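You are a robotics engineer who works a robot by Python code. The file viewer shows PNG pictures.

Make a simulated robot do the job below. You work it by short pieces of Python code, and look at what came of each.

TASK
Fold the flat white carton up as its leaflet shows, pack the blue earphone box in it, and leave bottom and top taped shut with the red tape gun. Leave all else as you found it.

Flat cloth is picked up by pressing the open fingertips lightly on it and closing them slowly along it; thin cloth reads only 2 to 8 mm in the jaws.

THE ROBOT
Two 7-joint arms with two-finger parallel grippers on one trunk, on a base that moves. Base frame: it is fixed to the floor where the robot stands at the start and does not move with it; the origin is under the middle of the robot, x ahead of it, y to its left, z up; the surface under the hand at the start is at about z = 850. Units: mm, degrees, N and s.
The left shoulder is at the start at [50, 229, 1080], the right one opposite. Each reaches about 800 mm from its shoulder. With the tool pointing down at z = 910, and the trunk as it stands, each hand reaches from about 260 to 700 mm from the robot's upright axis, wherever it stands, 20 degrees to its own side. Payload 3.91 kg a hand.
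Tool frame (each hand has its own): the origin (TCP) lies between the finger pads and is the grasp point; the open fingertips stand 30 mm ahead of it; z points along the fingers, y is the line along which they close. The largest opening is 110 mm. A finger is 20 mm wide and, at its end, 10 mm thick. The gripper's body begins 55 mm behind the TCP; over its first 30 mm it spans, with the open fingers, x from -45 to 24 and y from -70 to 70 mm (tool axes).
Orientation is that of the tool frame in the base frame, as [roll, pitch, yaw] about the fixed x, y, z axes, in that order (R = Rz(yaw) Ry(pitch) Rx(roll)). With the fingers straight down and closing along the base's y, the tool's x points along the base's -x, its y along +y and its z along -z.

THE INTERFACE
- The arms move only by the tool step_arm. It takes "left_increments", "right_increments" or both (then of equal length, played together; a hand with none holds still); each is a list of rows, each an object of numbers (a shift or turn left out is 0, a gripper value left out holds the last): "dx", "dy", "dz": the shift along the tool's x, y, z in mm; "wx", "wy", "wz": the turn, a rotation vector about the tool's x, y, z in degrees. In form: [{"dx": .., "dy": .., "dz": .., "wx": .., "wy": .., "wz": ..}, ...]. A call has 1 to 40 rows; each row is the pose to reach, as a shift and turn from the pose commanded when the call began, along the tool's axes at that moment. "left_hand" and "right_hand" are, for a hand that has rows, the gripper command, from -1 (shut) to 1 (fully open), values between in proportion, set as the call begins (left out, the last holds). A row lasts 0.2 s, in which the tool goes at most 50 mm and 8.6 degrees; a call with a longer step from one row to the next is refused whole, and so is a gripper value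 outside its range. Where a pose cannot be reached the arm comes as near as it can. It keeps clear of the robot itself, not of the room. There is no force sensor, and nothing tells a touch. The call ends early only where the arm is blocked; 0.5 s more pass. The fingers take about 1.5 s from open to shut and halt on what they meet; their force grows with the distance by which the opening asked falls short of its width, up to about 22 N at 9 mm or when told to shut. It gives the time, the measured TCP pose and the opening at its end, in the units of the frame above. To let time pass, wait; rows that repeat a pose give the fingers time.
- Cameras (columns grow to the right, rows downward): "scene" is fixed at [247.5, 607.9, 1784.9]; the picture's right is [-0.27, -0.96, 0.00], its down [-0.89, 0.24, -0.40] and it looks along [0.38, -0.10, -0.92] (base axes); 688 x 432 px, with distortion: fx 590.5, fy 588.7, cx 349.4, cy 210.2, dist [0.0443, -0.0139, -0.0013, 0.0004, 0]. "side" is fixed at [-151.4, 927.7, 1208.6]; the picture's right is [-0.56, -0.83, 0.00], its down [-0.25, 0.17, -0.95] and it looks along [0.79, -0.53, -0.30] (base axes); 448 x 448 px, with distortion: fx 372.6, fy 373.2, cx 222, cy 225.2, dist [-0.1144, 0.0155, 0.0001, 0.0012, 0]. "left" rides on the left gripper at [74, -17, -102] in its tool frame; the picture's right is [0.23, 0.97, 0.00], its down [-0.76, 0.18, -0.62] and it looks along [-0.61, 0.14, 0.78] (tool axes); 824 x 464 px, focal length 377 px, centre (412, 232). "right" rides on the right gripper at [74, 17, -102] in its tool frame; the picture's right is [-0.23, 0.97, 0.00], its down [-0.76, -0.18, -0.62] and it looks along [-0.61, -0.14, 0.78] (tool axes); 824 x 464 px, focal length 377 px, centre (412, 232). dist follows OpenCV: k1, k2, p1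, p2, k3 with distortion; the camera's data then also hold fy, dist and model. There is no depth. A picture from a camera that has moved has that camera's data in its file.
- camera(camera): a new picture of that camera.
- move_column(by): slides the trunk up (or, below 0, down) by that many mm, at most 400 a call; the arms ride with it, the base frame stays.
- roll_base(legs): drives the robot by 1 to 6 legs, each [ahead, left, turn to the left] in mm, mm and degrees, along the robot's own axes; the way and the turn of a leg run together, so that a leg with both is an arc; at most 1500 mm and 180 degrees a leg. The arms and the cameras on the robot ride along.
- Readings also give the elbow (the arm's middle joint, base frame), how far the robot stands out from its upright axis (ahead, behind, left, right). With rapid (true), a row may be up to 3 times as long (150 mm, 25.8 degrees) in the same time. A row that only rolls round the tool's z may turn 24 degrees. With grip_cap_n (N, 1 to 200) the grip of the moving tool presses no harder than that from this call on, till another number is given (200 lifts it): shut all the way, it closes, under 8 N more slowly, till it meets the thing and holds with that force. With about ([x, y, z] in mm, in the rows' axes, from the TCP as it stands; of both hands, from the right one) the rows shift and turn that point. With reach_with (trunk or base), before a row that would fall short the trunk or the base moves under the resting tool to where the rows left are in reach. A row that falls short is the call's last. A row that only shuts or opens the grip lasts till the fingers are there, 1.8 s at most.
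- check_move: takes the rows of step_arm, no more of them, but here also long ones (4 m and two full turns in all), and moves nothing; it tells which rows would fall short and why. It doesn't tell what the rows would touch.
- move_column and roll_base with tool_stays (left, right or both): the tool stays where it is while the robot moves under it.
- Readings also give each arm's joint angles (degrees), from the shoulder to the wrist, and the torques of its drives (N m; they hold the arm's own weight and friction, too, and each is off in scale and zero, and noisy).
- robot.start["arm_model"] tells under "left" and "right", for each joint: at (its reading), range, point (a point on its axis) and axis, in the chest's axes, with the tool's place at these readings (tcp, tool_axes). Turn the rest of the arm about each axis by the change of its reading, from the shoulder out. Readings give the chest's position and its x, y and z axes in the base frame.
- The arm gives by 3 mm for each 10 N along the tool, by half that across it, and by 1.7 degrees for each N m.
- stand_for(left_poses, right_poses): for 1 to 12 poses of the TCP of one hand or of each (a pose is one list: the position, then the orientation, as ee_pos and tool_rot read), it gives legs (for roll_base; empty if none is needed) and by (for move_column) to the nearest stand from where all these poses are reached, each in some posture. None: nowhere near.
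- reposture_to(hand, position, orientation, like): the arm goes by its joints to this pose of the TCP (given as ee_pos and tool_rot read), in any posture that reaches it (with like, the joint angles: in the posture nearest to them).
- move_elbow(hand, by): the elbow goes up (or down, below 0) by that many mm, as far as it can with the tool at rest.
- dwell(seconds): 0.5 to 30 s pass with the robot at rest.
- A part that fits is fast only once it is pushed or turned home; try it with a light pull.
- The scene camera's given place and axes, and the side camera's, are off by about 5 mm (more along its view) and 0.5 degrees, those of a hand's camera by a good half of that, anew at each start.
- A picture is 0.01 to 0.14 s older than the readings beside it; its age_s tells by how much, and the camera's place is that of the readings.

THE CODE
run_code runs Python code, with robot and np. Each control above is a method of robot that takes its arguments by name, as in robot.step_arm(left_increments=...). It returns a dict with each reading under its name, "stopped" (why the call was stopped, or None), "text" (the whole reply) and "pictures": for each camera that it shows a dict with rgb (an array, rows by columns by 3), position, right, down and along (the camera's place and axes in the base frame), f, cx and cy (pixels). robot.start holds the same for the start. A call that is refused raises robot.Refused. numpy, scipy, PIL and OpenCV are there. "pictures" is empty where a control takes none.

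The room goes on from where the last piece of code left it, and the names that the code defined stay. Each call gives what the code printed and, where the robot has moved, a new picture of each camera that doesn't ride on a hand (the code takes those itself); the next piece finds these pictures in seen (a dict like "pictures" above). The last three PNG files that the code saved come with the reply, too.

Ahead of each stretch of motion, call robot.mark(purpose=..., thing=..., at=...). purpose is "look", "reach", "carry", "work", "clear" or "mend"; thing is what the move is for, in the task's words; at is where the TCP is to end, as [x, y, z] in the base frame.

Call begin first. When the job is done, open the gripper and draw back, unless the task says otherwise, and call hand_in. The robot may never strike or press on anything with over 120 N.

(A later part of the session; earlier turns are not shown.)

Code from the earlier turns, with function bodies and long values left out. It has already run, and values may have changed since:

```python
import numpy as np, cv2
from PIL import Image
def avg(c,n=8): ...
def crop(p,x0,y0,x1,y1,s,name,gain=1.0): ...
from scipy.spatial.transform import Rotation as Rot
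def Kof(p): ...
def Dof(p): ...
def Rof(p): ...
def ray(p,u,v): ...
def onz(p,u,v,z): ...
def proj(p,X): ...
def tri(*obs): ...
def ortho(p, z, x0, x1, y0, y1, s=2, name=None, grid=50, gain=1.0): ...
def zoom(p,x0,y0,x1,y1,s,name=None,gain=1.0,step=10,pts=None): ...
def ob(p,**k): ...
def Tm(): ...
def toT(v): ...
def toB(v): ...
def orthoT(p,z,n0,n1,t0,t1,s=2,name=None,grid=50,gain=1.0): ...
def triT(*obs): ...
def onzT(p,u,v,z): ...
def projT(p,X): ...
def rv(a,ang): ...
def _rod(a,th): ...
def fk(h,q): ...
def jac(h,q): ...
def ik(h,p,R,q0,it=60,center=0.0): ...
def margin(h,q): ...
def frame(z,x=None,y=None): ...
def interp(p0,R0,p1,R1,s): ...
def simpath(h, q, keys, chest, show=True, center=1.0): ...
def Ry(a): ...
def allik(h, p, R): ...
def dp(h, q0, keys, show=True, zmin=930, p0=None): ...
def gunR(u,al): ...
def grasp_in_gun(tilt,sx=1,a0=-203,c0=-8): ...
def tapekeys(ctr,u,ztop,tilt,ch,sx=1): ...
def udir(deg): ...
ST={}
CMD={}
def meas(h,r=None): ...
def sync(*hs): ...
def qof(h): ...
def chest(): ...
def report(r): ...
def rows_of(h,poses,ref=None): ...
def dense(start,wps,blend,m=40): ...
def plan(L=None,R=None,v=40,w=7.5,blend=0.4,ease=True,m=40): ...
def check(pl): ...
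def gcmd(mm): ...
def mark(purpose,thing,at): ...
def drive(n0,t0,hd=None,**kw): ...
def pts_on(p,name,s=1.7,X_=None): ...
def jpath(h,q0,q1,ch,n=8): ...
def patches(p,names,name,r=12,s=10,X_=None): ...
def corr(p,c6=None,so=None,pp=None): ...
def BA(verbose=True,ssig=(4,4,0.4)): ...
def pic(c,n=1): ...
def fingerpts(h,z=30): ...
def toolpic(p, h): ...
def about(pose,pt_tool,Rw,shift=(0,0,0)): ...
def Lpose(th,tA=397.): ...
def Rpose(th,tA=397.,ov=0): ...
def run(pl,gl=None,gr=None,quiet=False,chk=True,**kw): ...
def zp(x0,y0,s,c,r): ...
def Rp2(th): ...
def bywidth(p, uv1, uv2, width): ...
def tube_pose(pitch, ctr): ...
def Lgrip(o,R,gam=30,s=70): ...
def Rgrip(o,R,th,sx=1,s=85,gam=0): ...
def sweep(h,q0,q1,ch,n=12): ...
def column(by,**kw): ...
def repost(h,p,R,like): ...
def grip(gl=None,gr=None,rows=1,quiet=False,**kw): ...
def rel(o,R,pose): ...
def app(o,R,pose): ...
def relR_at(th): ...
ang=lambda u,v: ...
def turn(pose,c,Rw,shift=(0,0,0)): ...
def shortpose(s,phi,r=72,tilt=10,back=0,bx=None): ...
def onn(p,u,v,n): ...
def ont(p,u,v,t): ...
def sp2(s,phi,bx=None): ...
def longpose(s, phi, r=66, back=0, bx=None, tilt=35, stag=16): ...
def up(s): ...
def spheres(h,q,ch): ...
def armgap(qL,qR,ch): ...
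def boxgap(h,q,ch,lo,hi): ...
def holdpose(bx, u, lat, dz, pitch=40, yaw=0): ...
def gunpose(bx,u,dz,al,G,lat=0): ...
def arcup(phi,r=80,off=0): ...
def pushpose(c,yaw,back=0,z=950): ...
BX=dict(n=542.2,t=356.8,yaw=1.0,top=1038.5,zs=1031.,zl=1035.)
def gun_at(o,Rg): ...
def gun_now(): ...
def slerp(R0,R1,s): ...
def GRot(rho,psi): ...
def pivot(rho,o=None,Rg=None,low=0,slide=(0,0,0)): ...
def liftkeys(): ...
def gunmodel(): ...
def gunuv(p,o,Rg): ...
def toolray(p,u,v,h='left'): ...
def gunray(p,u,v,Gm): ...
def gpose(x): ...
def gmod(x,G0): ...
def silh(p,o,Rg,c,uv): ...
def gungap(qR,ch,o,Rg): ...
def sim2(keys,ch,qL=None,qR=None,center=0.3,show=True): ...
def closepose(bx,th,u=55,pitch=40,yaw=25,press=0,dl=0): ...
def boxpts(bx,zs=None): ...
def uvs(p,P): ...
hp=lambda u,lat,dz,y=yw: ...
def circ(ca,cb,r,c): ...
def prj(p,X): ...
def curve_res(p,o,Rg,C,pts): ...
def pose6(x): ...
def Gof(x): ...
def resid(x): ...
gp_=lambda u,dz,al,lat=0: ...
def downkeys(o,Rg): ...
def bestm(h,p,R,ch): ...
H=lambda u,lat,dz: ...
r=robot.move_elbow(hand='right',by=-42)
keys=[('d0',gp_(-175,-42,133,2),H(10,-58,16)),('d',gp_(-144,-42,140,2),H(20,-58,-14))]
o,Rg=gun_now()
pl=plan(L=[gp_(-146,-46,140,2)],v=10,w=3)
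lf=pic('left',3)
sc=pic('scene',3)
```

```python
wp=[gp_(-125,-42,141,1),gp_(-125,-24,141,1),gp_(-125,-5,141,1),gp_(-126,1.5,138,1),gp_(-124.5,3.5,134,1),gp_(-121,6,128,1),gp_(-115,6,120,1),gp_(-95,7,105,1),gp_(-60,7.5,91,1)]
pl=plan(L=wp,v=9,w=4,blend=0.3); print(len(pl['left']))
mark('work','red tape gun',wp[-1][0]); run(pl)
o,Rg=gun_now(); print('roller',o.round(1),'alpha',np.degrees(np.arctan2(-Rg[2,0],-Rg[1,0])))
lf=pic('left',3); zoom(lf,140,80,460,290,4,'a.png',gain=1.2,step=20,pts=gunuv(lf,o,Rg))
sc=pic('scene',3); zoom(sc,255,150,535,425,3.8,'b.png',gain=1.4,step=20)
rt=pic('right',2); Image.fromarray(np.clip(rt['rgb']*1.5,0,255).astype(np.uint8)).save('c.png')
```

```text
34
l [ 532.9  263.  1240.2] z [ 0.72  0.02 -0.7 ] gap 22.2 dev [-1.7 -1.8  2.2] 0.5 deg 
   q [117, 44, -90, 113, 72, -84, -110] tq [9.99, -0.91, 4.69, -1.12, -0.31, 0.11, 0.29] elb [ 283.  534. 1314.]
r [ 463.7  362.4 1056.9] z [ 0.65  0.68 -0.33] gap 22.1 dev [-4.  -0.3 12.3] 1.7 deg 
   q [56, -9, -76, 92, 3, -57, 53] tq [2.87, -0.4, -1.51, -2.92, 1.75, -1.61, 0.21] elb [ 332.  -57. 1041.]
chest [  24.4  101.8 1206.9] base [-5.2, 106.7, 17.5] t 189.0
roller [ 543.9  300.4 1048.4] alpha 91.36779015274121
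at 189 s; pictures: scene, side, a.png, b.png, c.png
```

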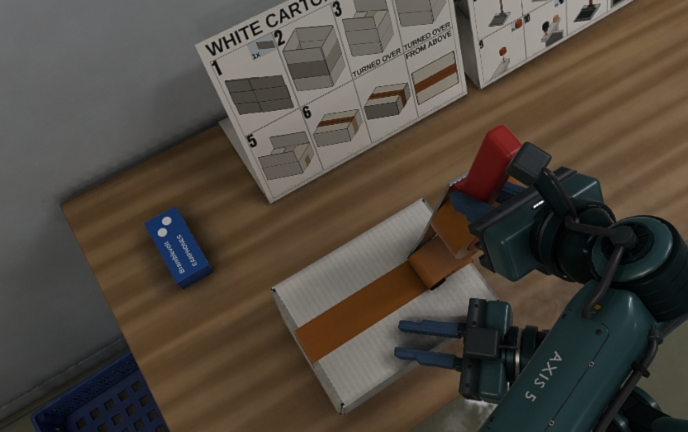

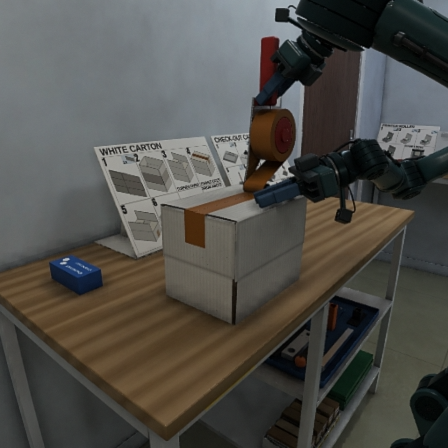

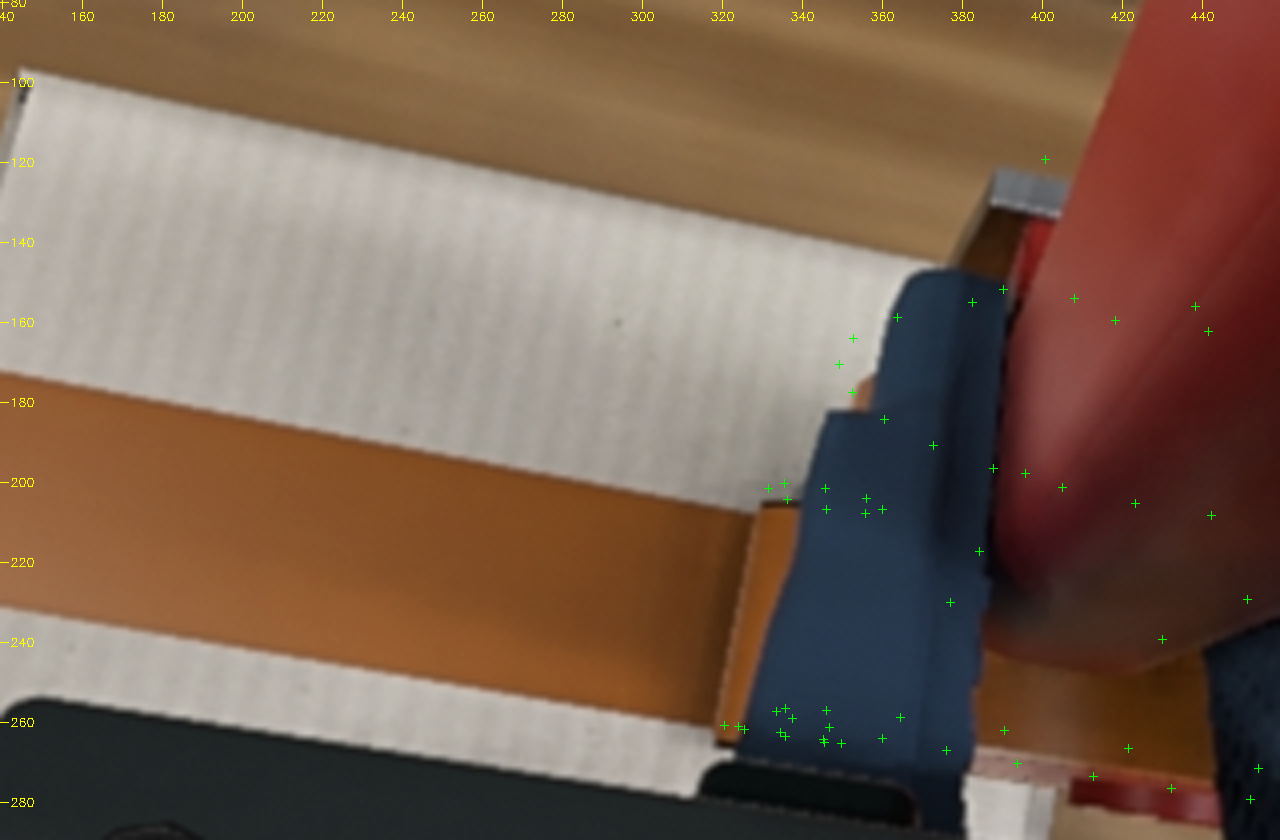

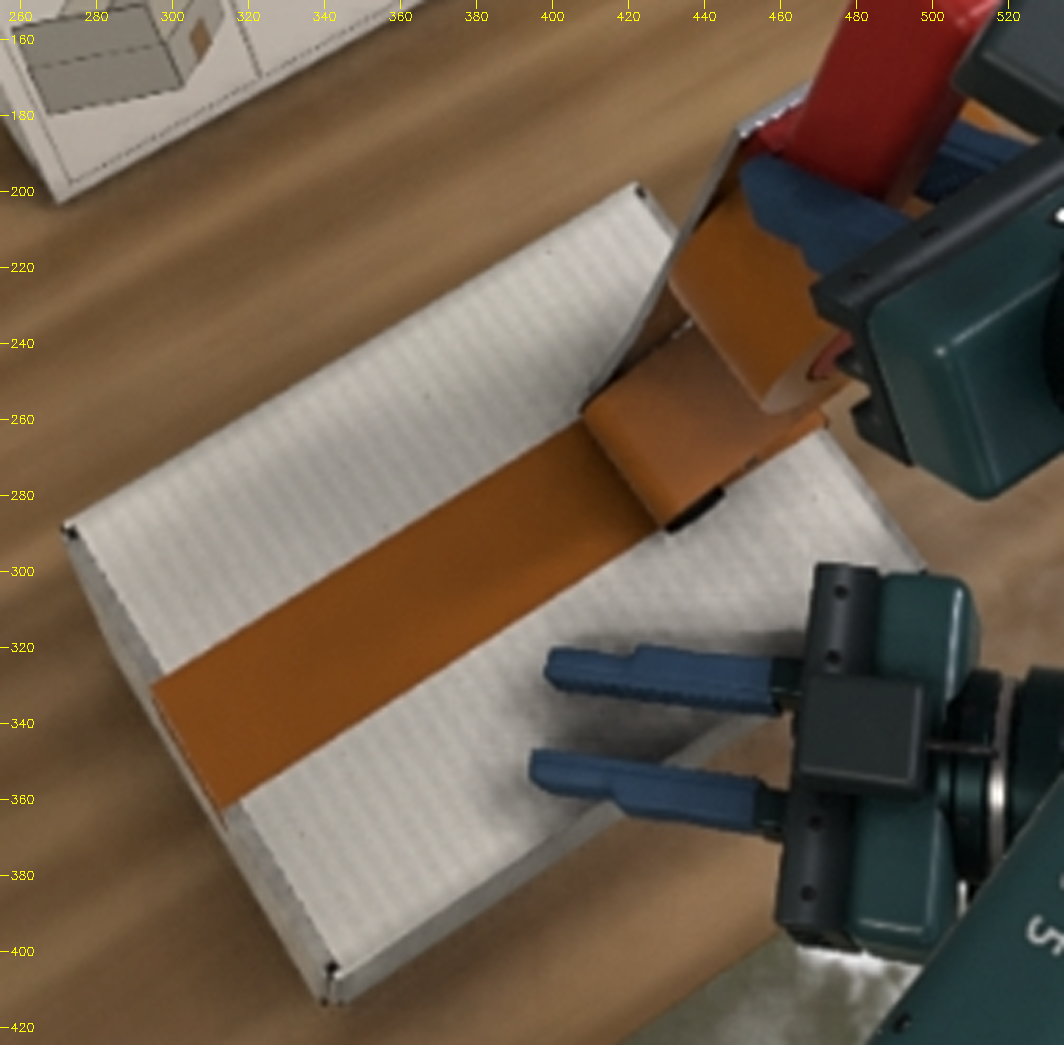

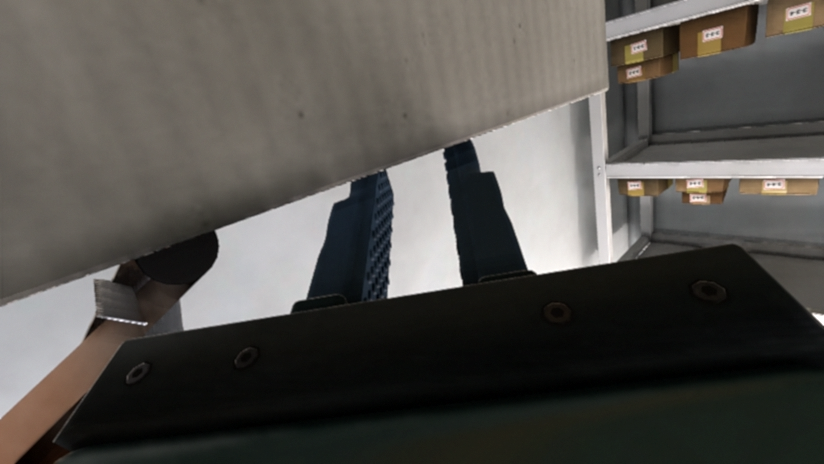

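```python
CMD0={h:CMD[h] for h in CMD}
mark('work','red tape gun',CMD['left'][0])
r=drive(24,212,tool_stays='both'); print(r['text'][:400]); report(r)
o,Rg=gun_now(); print('roller',o.round(1),'alpha',np.degrees(np.arctan2(-Rg[2,0],-Rg[1,0])))
lf=pic('left',3); zoom(lf,140,80,460,290,4,'a.png',gain=1.2,step=20,pts=gunuv(lf,o,Rg))
sc=pic('scene',3); zoom(sc,255,150,535,425,3.8,'b.png',gain=1.4,step=20)
rt=pic('right',2); Image.fromarray(np.clip(rt['rgb']*1.5,0,255).astype(np.uint8)).save('c.png')
```

```text
clock: 191.9
left_ee_pos: [432.2, 408.0, 1239.8]
left_tool_rot: [-177.4, -46.0, 15.9]
left_finger_gap: 22.2
left_joint angles: [117.8, 24.1, -90.9, 103.9, 71.7, -87.8, -100.2]
left_joint torques: [11.36, -0.09, 4.26, -1.32, -0.14, 0.2, 0.35]
left_elbow: [154.4, 624.4, 1340.9]
right_ee_pos: [339.5, 483.9, 1058.6]
right_tool_rot: [179.9, 70.9, -117.1]
right_finger_gap: 22.1
right_joint angles: [54.9
l [ 533.1  262.9 1239.8] z [ 0.72  0.03 -0.69] gap 22.2 dev [-1.5 -1.9  1.8] 1.0 deg 
   q [118, 24, -91, 104, 72, -88, -100] tq [11.36, -0.09, 4.26, -1.32, -0.14, 0.2, 0.35] elb [ 331.  551. 1341.]
r [ 466.8  362.7 1058.6] z [ 0.66  0.68 -0.33] gap 22.1 dev [-0.9  0.  14. ] 1.9 deg 
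   q [55, 10, -74, 111, 8, -58, 52] tq [3.08, 1.65, -1.92, -2.79, 1.8, -1.81, 0.19] elb [ 328.  -53. 1032.]
chest [  22.3  210.8 1205.8] base [-42.9, 208.4, 17.1] t 191.9
roller [ 544.4  302.2 1048.4] alpha 91.92261636823783
at 192 s; pictures: scene, side, a.png, b.png, c.png
```

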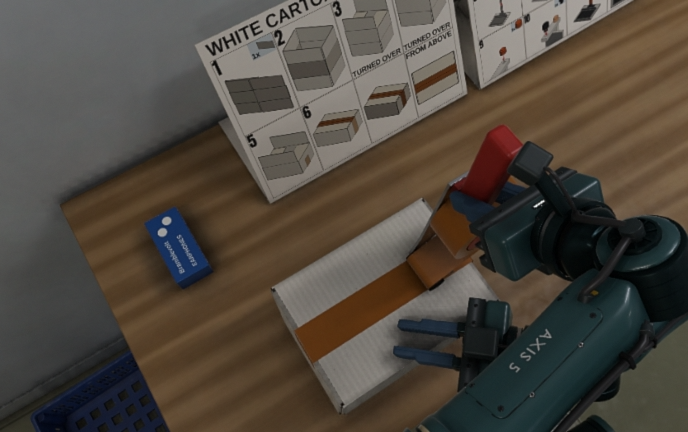

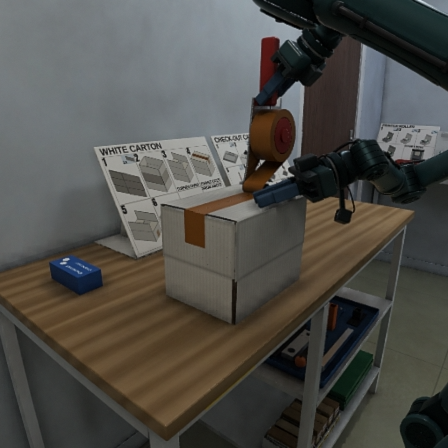

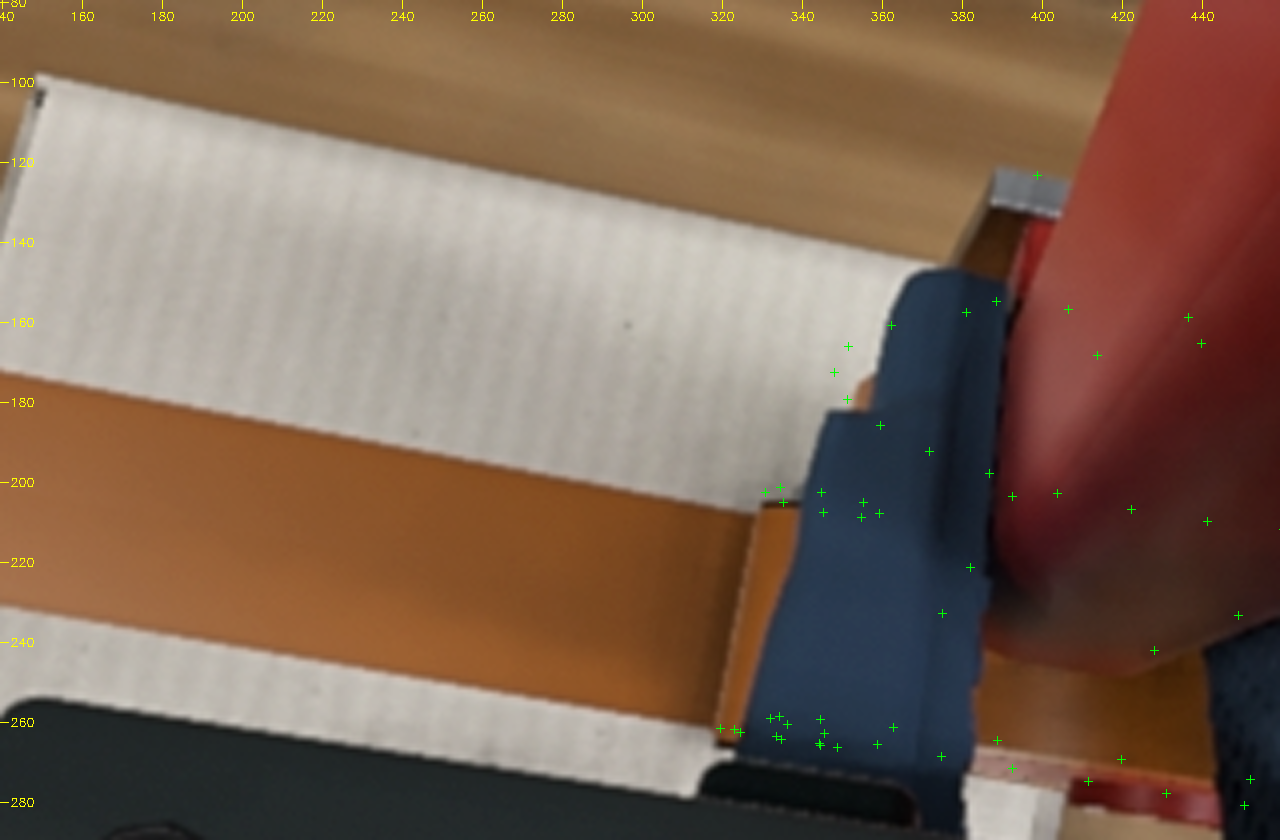

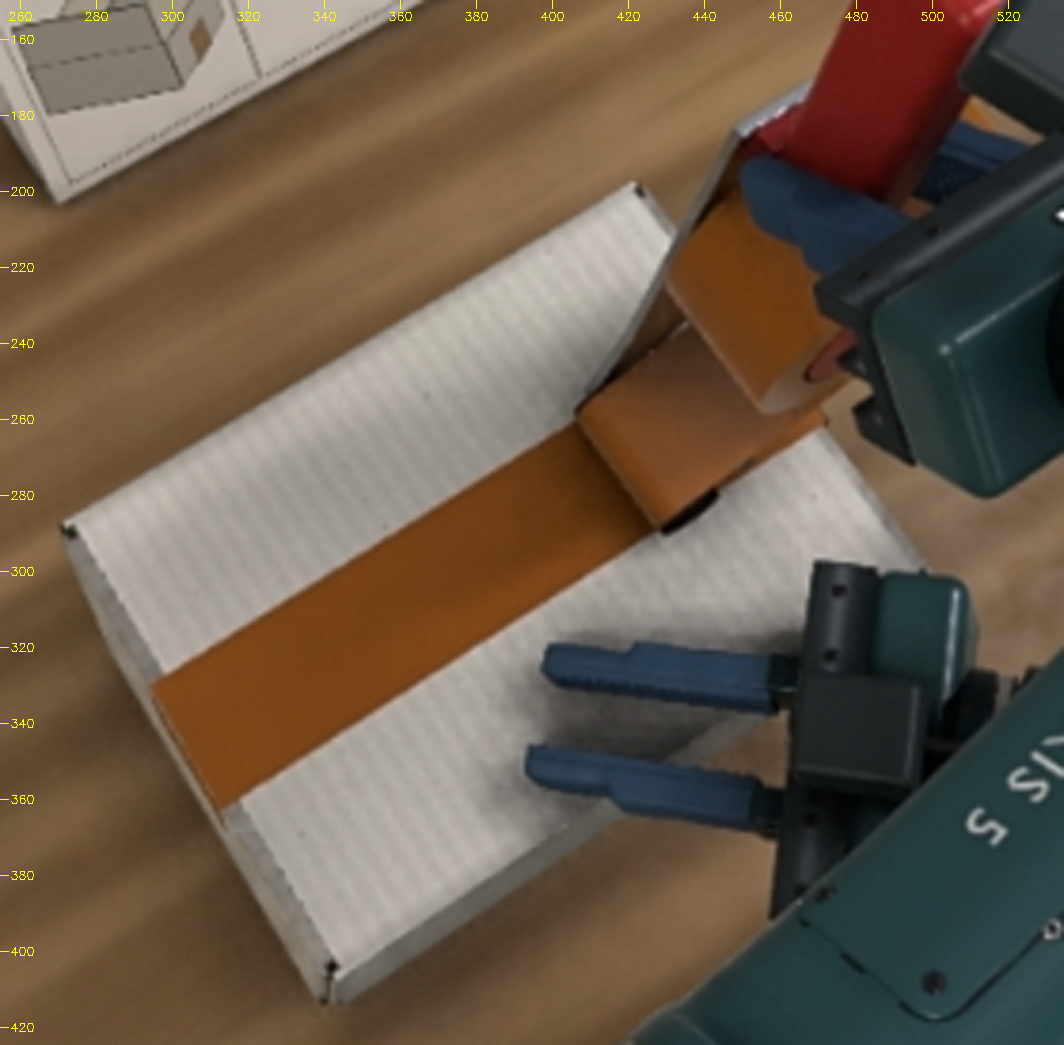

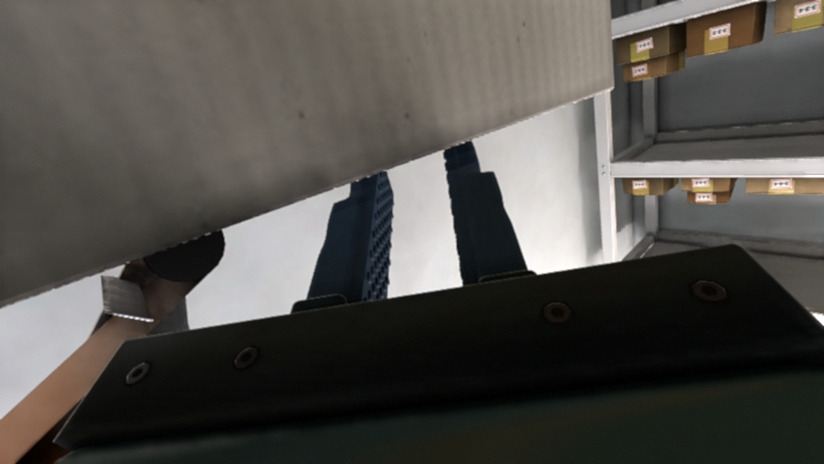

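```python
wp=[gp_(-20,6,88,1.5),gp_(50,6,83,2.5),gp_(95,6,76,3),gp_(117,6.5,66,3.5)]
pl=plan(L=wp,v=22,w=4.5,blend=0.3,ease=False)
sv=CMD['left']; CMD['left']=wp[-1]
wp2=[gp_(123,6.5,56,3.5),gp_(127,4.5,45,3.5),gp_(130.5,0.5,42,3.5),gp_(131.5,-5.5,40.5,3.5),gp_(125.5,-8,40,3.5),gp_(125,-30,39.5,3.5),gp_(125,-52,39.5,3.5)]
pl2=plan(L=wp2,v=7,w=4.5,blend=0.25,ease=False); CMD['left']=sv
pl['left']+=pl2['left']; print(len(pl['left']))
mark('work','red tape gun',wp2[-1][0]); run(pl)
o,Rg=gun_now(); print('roller',o.round(1),'alpha',np.degrees(np.arctan2(-Rg[2,0],-Rg[1,0])))
lf=pic('left',2); sc=pic('scene',4); sd=pic('side',6); rt=pic('right',2)
zoom(sd,150,170,250,280,9,'b.png',gain=2.4,step=10)
zoom(sc,200,185,515,432,3.5,'a.png',gain=1.5,step=20)
```

```text
35
l [ 530.9  613.3 1140.4] z [ 0.72 -0.52 -0.46] gap 22.2 dev [-1.3 -0.4  6.1] 1.5 deg 
   q [90, 90, -86, 101, 126, -39, -162] tq [10.0, -1.01, 8.0, 0.47, 0.96, 0.84, 0.55] elb [  99.  752. 1206.]
r [ 467.3  363.5 1057.8] z [ 0.66  0.68 -0.32] gap 22.1 dev [-0.4  0.8 13.2] 2.1 deg 
   q [55, 10, -74, 111, 8, -58, 52] tq [9.02, -2.17, 4.18, 1.53, -0.29, 0.23, 0.21] elb [ 329.  -52. 1034.]
chest [  24.2  213.7 1203.6] base [-42.9, 208.5, 17.1] t 199.9
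roller [542.9 489.4 989.4] alpha 40.94582066000304
at 200 s; pictures: scene, side, b.png, a.png
```

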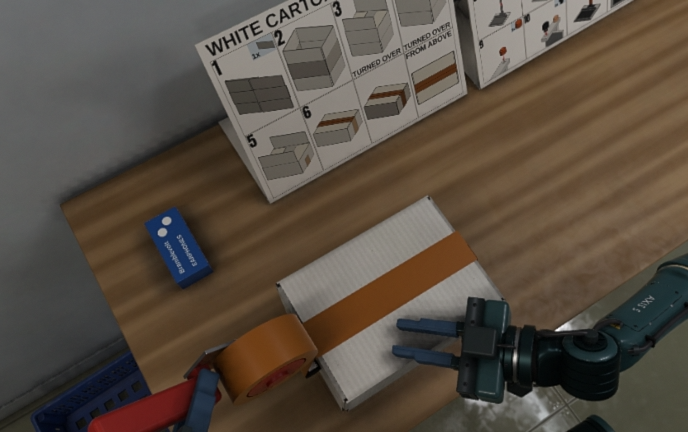

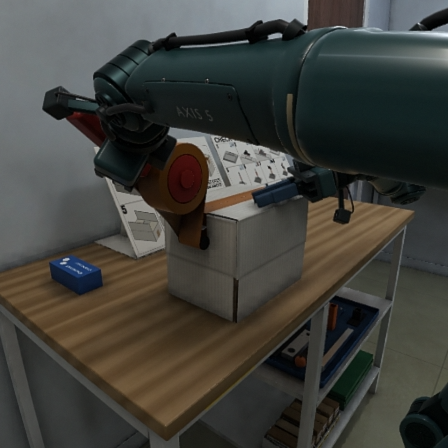

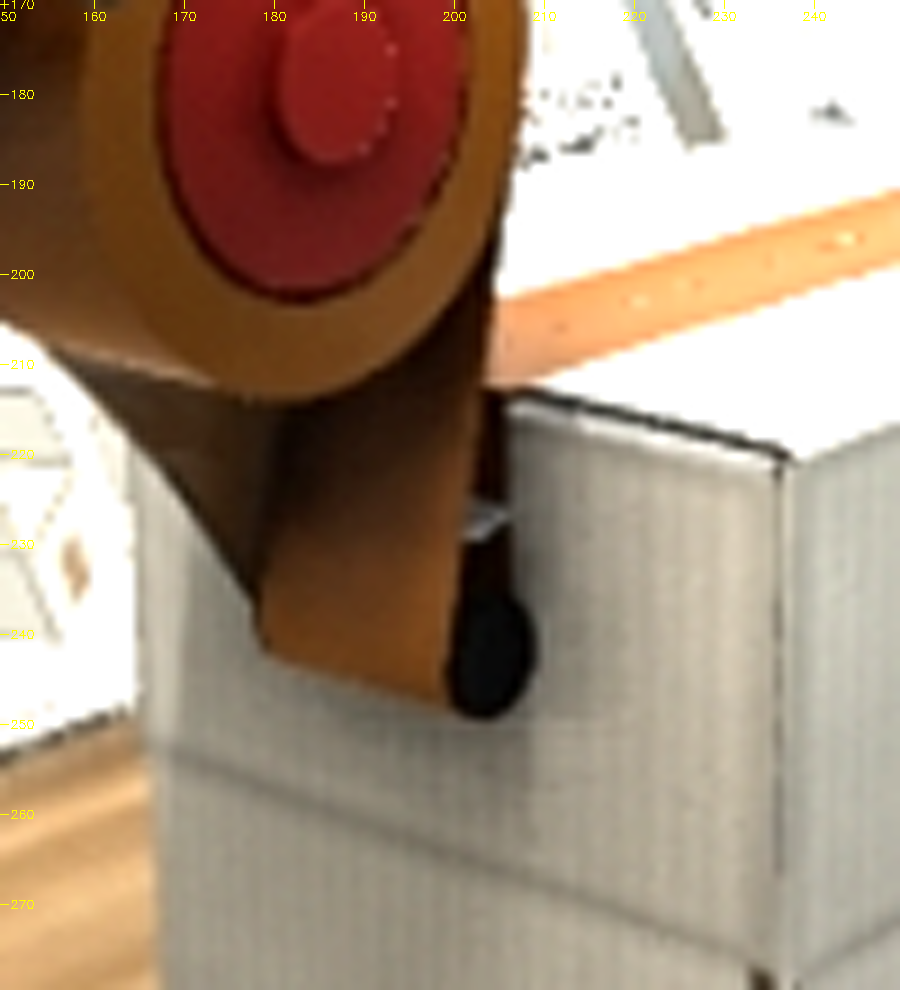

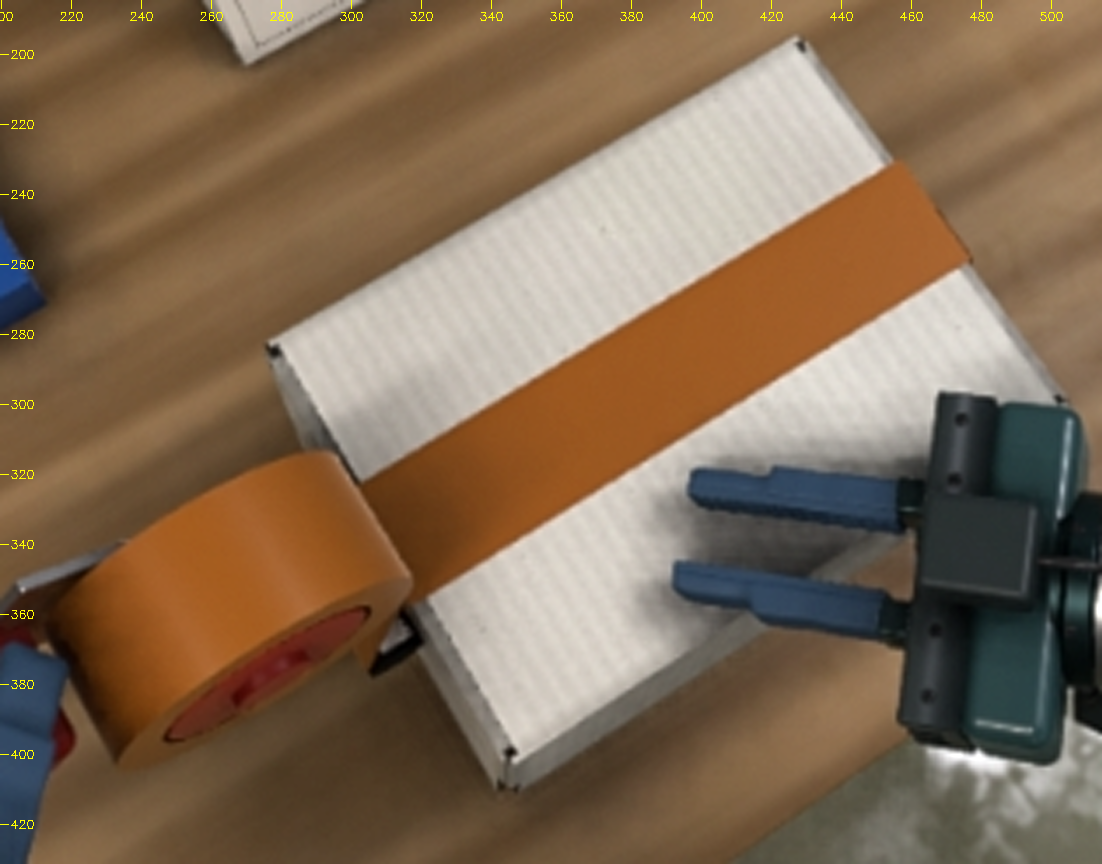

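```python
A0=meas('left',r); Wr=A0[1]@CMD0['left'][1].T
print(Rot.from_matrix(Wr).as_rotvec(degrees=True).round(2))
Lc=(A0[0]+Wr@(CMD['left'][0]-CMD0['left'][0]),Wr@CMD['left'][1]); print('dev with W',(meas('left')[0]-Lc[0]).round(1),Rot.from_matrix(meas('left')[1]@Lc[1].T).as_rotvec(degrees=True).round(2))
im=orthoT(sc,1038.5,440,650,215,500,4,'a.png',grid=50,gain=1.3)
raw=orthoT(sc,1038.5,440,650,215,500,4,None,grid=0).astype(float)
for t_ in (245,280,320,360,400,440,465):
    col=raw[:,int((500-t_)*4)-6:int((500-t_)*4)+6,2].mean(1); m_=(col<(col[330]+col[420])/2); idx=np.where(m_[250:600])[0]+250; print(t_,650-idx.min()/4,650-idx.max()/4)
print(onzT(sc,277.5,284.5,1036),onzT(sc,345.5,399,1036),onzT(sc,428.3,197.5,1036))
```

```text
[ 0.92 -0.31 -0.11]
dev with W [-1.  -0.1 -1.3] [0.52 0.48 0.08]
245 562.75 516.0
280 563.5 516.5
320 564.0 517.25
360 564.75 500.25
400 565.5 518.5
440 566.0 519.5
465 566.25 520.0
[ 627.4  472.2 1036. ] [ 460.1  474.4 1036. ] [ 622.8  234.3 1036. ]
at 200 s; pictures: a.png
```

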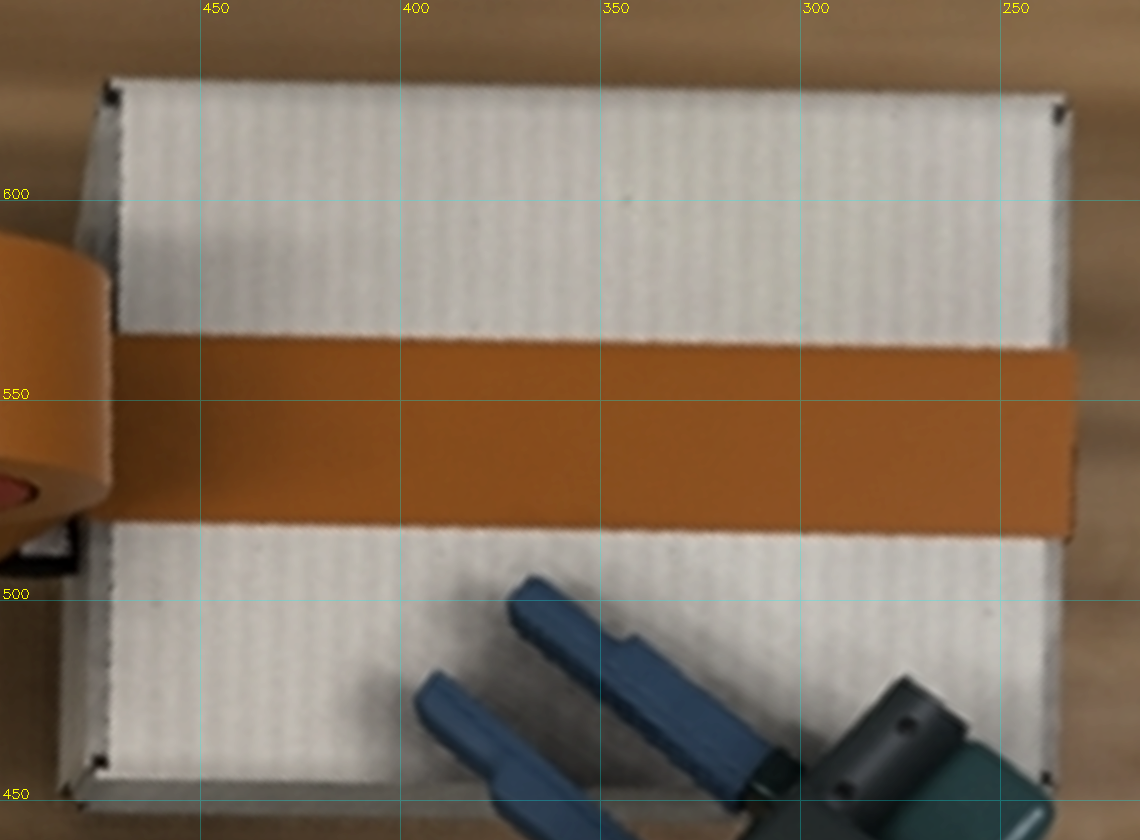

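```python
CMD['left']=Lc
pR,RR=meas('right'); CMD['right']=(pR-[0,0,2.5],RR)
BX.update(n=543.8,t=353.8,yaw=-1.0)
hR=(CMD['right'][0]-[0,0,11],CMD['right'][1])
mark('mend','red tape gun',gp_(156,-25,44)[0])
pl=plan(L=[gp_(156,-25,44,2)],R=[hR],v=14,w=3); run(pl)
o,Rg=gun_now(); print('roller',o.round(1),'alpha',np.degrees(np.arctan2(-Rg[2,0],-Rg[1,0])))
sc=pic('scene',5); sd=pic('side',6)
zoom(sc,250,300,370,420,8,'b.png',gain=1.8,step=20)
zoom(sd,145,170,245,280,10,'a.png',gain=2.2,step=10)
```

```text
l [ 539.9  623.9 1170.4] z [ 0.7  -0.52 -0.49] gap 22.2 dev [ 0.1 -1.8 -0.4] 0.4 deg 
   q [93, 87, -83, 96, 124, -47, -162] tq [10.54, -0.92, 8.1, -0.11, 0.56, 0.92, 0.19] elb [ 112.  750. 1209.]
r [ 465.9  364.7 1057. ] z [ 0.66  0.69 -0.3 ] gap 22.1 dev [-1.4  1.3 12.7] 1.7 deg 
   q [54, 10, -74, 111, 5, -56, 52] tq [2.17, 1.75, -2.18, -2.74, 1.86, -1.9, 0.22] elb [ 324.  -53. 1027.]
chest [  23.8  211.8 1204.1] base [-42.9, 208.5, 17.0] t 201.2
roller [ 547.7  508.5 1012.5] alpha 44.255815725522076
at 201 s; pictures: scene, side, b.png, a.png
```

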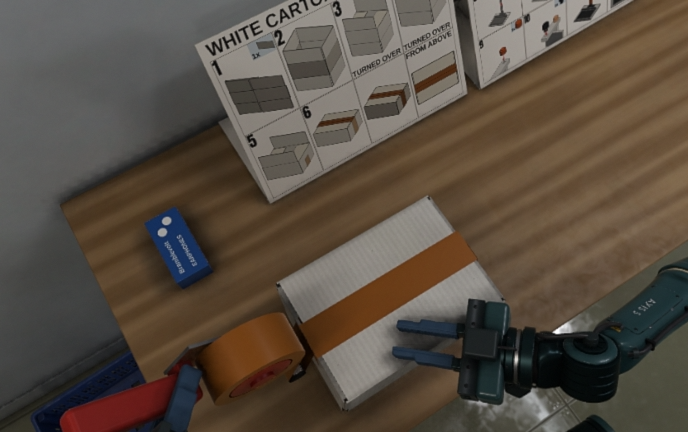

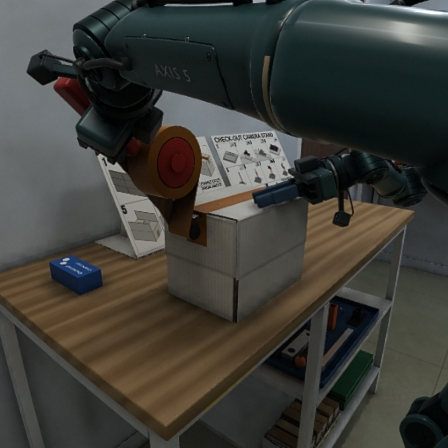

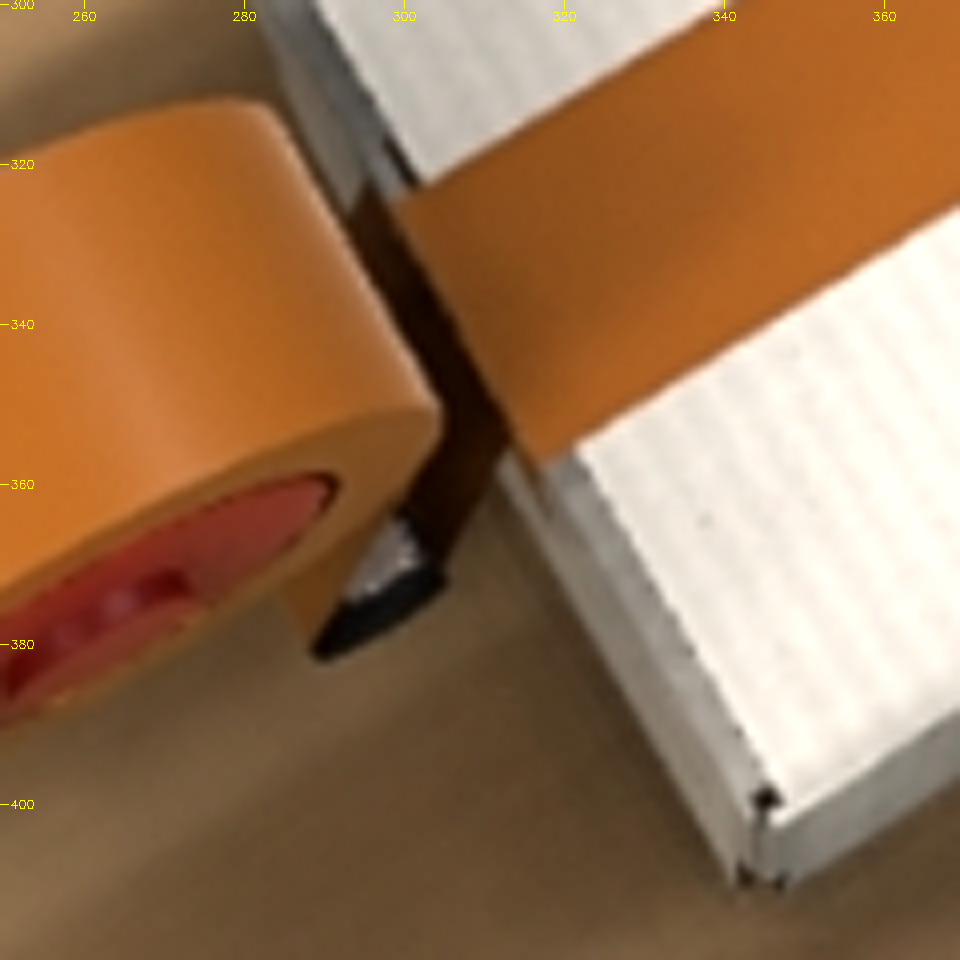

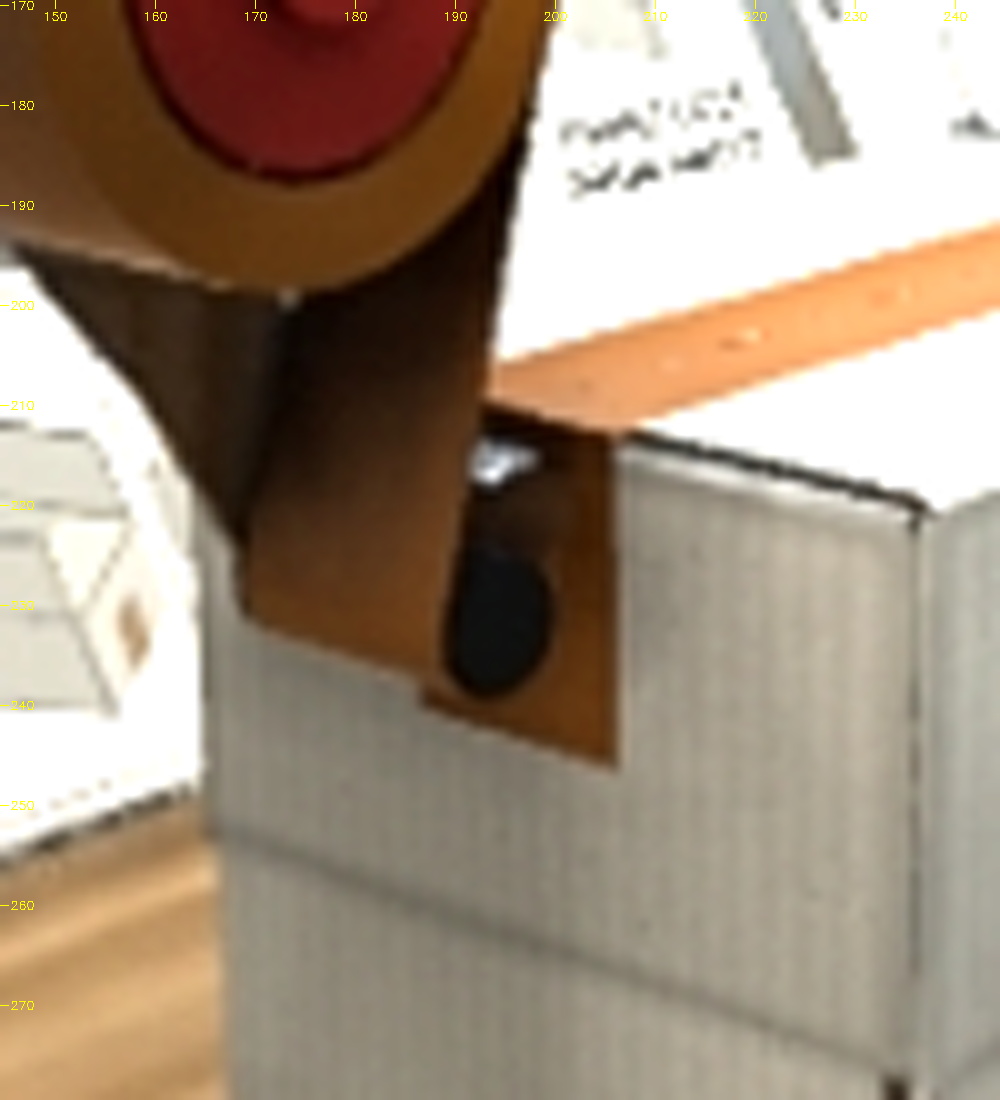

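```python
mark('work','red tape gun',gp_(126,-54,56)[0])
pl=plan(L=[gp_(138,-12,41,0),gp_(124.5,-9,40,0)],v=10,w=3); run(pl,quiet=True); print(ST['r']['left_joint torques'])
pl=plan(L=[gp_(124.5,-30,39.5,0),gp_(124.5,-52,40,0)],v=10,w=3); run(pl)
o,Rg=gun_now(); print('roller',o.round(1),'alpha',np.degrees(np.arctan2(-Rg[2,0],-Rg[1,0])))
pl=plan(L=[gp_(125,-53,47,0),gp_(127,-53,54,0)],v=12,w=3); run(pl)
o,Rg=gun_now(); print('roller',o.round(1),'alpha',np.degrees(np.arctan2(-Rg[2,0],-Rg[1,0])))
sd=pic('side',6); zoom(sd,155,170,255,280,9,'a.png',gain=2.4,step=10)
sc=pic('scene',4); zoom(sc,200,185,515,432,3.5,'b.png',gain=1.5,step=20)
```

```text
[9.52, -3.3, 7.78, 1.79, 1.46, 0.83, 0.92]
l [ 537.5  606.2 1133.9] z [ 0.71 -0.54 -0.46] gap 23.0 dev [ 0.1  1.3 -1.5] 1.1 deg 
   q [88, 88, -84, 100, 127, -39, -164] tq [9.42, -2.42, 7.86, 1.28, 1.44, 0.73, 0.71] elb [ 110.  752. 1205.]
r [ 465.7  364.6 1056.9] z [ 0.66  0.69 -0.29] gap 22.0 dev [-1.6  1.1 12.6] 1.8 deg 
   q [53, 10, -74, 111, 5, -56, 52] tq [2.11, 1.58, -2.97, -2.83, 2.09, -1.92, 0.14] elb [ 326.  -53. 1028.]
chest [  23.6  212.1 1204.1] base [-42.9, 208.5, 17.1] t 204.2
roller [546.7 482.2 982.8] alpha 41.00756085598211
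l [ 535.7  570.8 1161.2] z [ 0.71 -0.4  -0.57] gap 22.7 dev [-1.1  3.1  0.6] 1.4 deg 
   q [93, 84, -81, 108, 100, -46, -143] tq [9.99, -4.06, 7.47, 1.44, 1.35, 1.11, 0.79] elb [ 127.  747. 1210.]
r [ 465.4  364.8 1056.9] z [ 0.66  0.69 -0.29] gap 22.1 dev [-1.9  1.3 12.6] 1.8 deg 
   q [53, 10, -74, 111, 5, -56, 52] tq [2.09, 1.63, -2.97, -2.6, 2.08, -1.9, 0.16] elb [ 326.  -53. 1028.]
chest [  23.6  212.4 1204.1] base [-42.9, 208.5, 17.1] t 205.9
roller [546.3 487.9 984.3] alpha 55.26960813906758
at 206 s; pictures: scene, side, a.png, b.png
```

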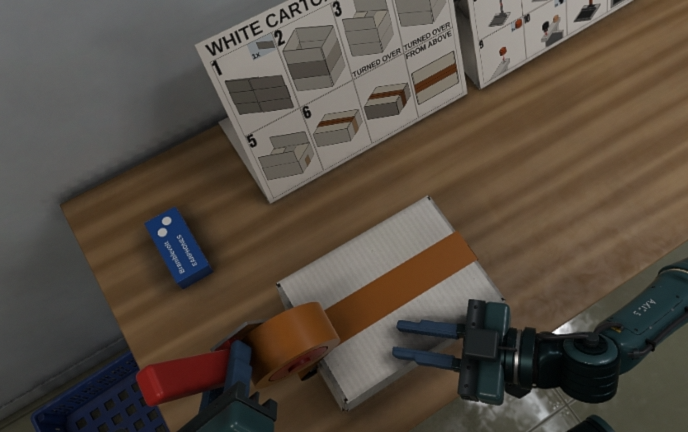

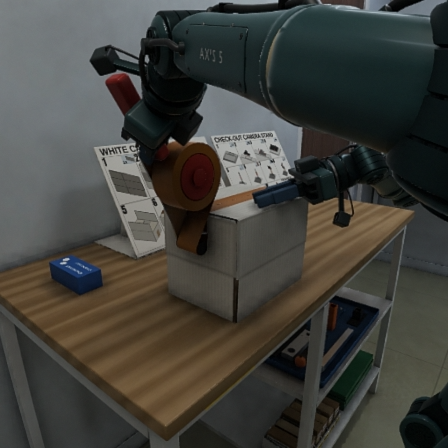

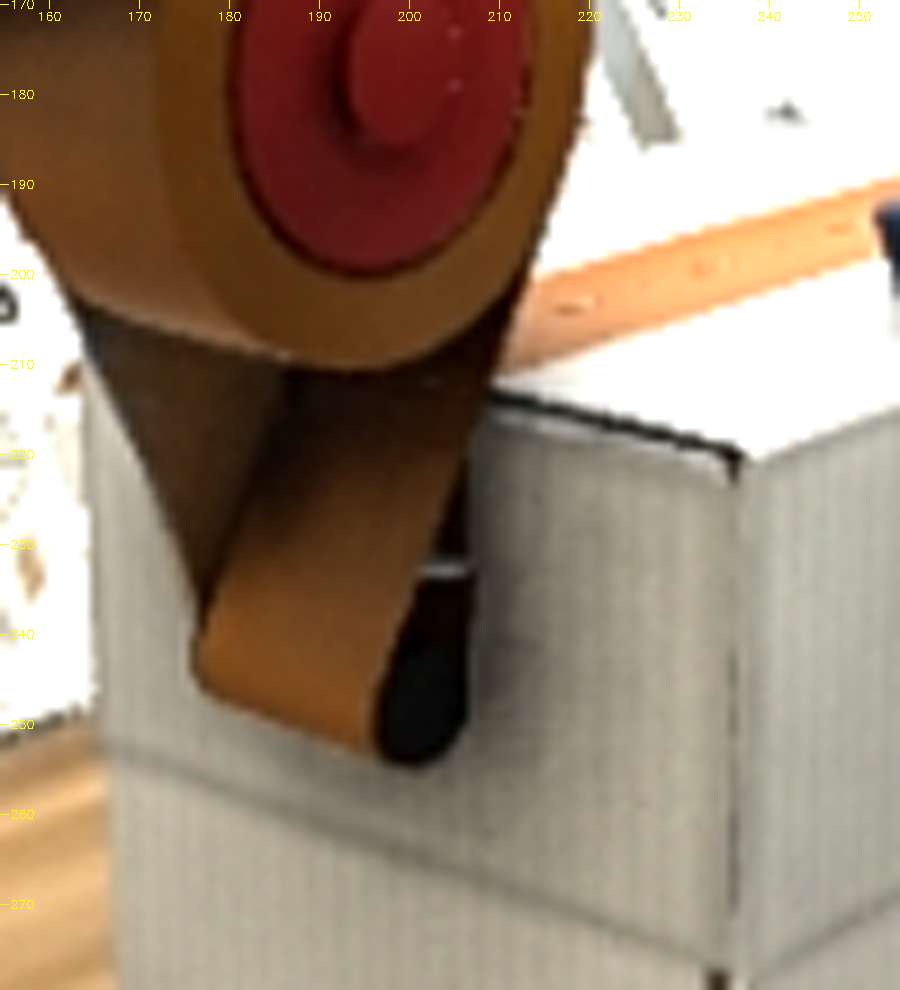

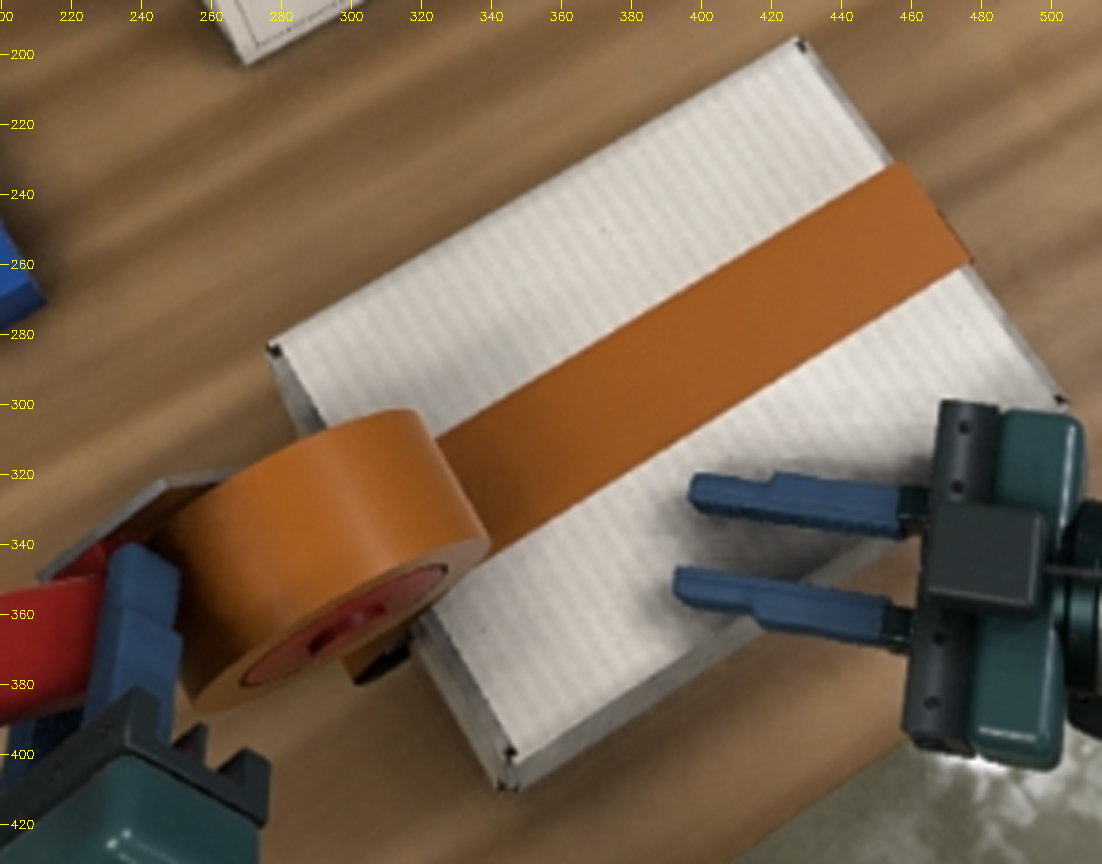

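```python
mark('clear','red tape gun',gp_(160,-25,62)[0])
pl=plan(L=[gp_(145,-48,57,0),gp_(162,-20,62,0)],v=16,w=3); run(pl)
sd=pic('side',6); zoom(sd,145,160,255,280,8,'a.png',gain=2.4,step=10)
sc=pic('scene',4); zoom(sc,250,300,370,420,8,'b.png',gain=1.8,step=20)
lf=pic('left',3); o,Rg=gun_now(); zoom(lf,290,105,470,290,6,'c.png',gain=1.6,step=10,pts=gunuv(lf,o,Rg))
```

```text
l [ 535.   577.1 1203.2] z [ 0.71 -0.35 -0.61] gap 22.0 dev [-1.9 -0.4 -0.7] 0.4 deg 
   q [97, 82, -77, 106, 98, -57, -144] tq [10.14, -1.66, 7.37, -0.19, 0.04, 1.18, 0.16] elb [ 136.  746. 1217.]
r [ 465.2  363.7 1055.6] z [ 0.66  0.69 -0.29] gap 22.1 dev [-2.1  0.2 11.3] 1.8 deg 
   q [53, 10, -74, 111, 5, -56, 52] tq [2.36, 2.02, -2.86, -2.33, 2.09, -1.9, 0.19] elb [ 326.  -53. 1028.]
chest [  23.7  211.6 1204.1] base [-42.9, 208.5, 17.0] t 207.4
at 207 s; pictures: scene, side, a.png, b.png, c.png
```

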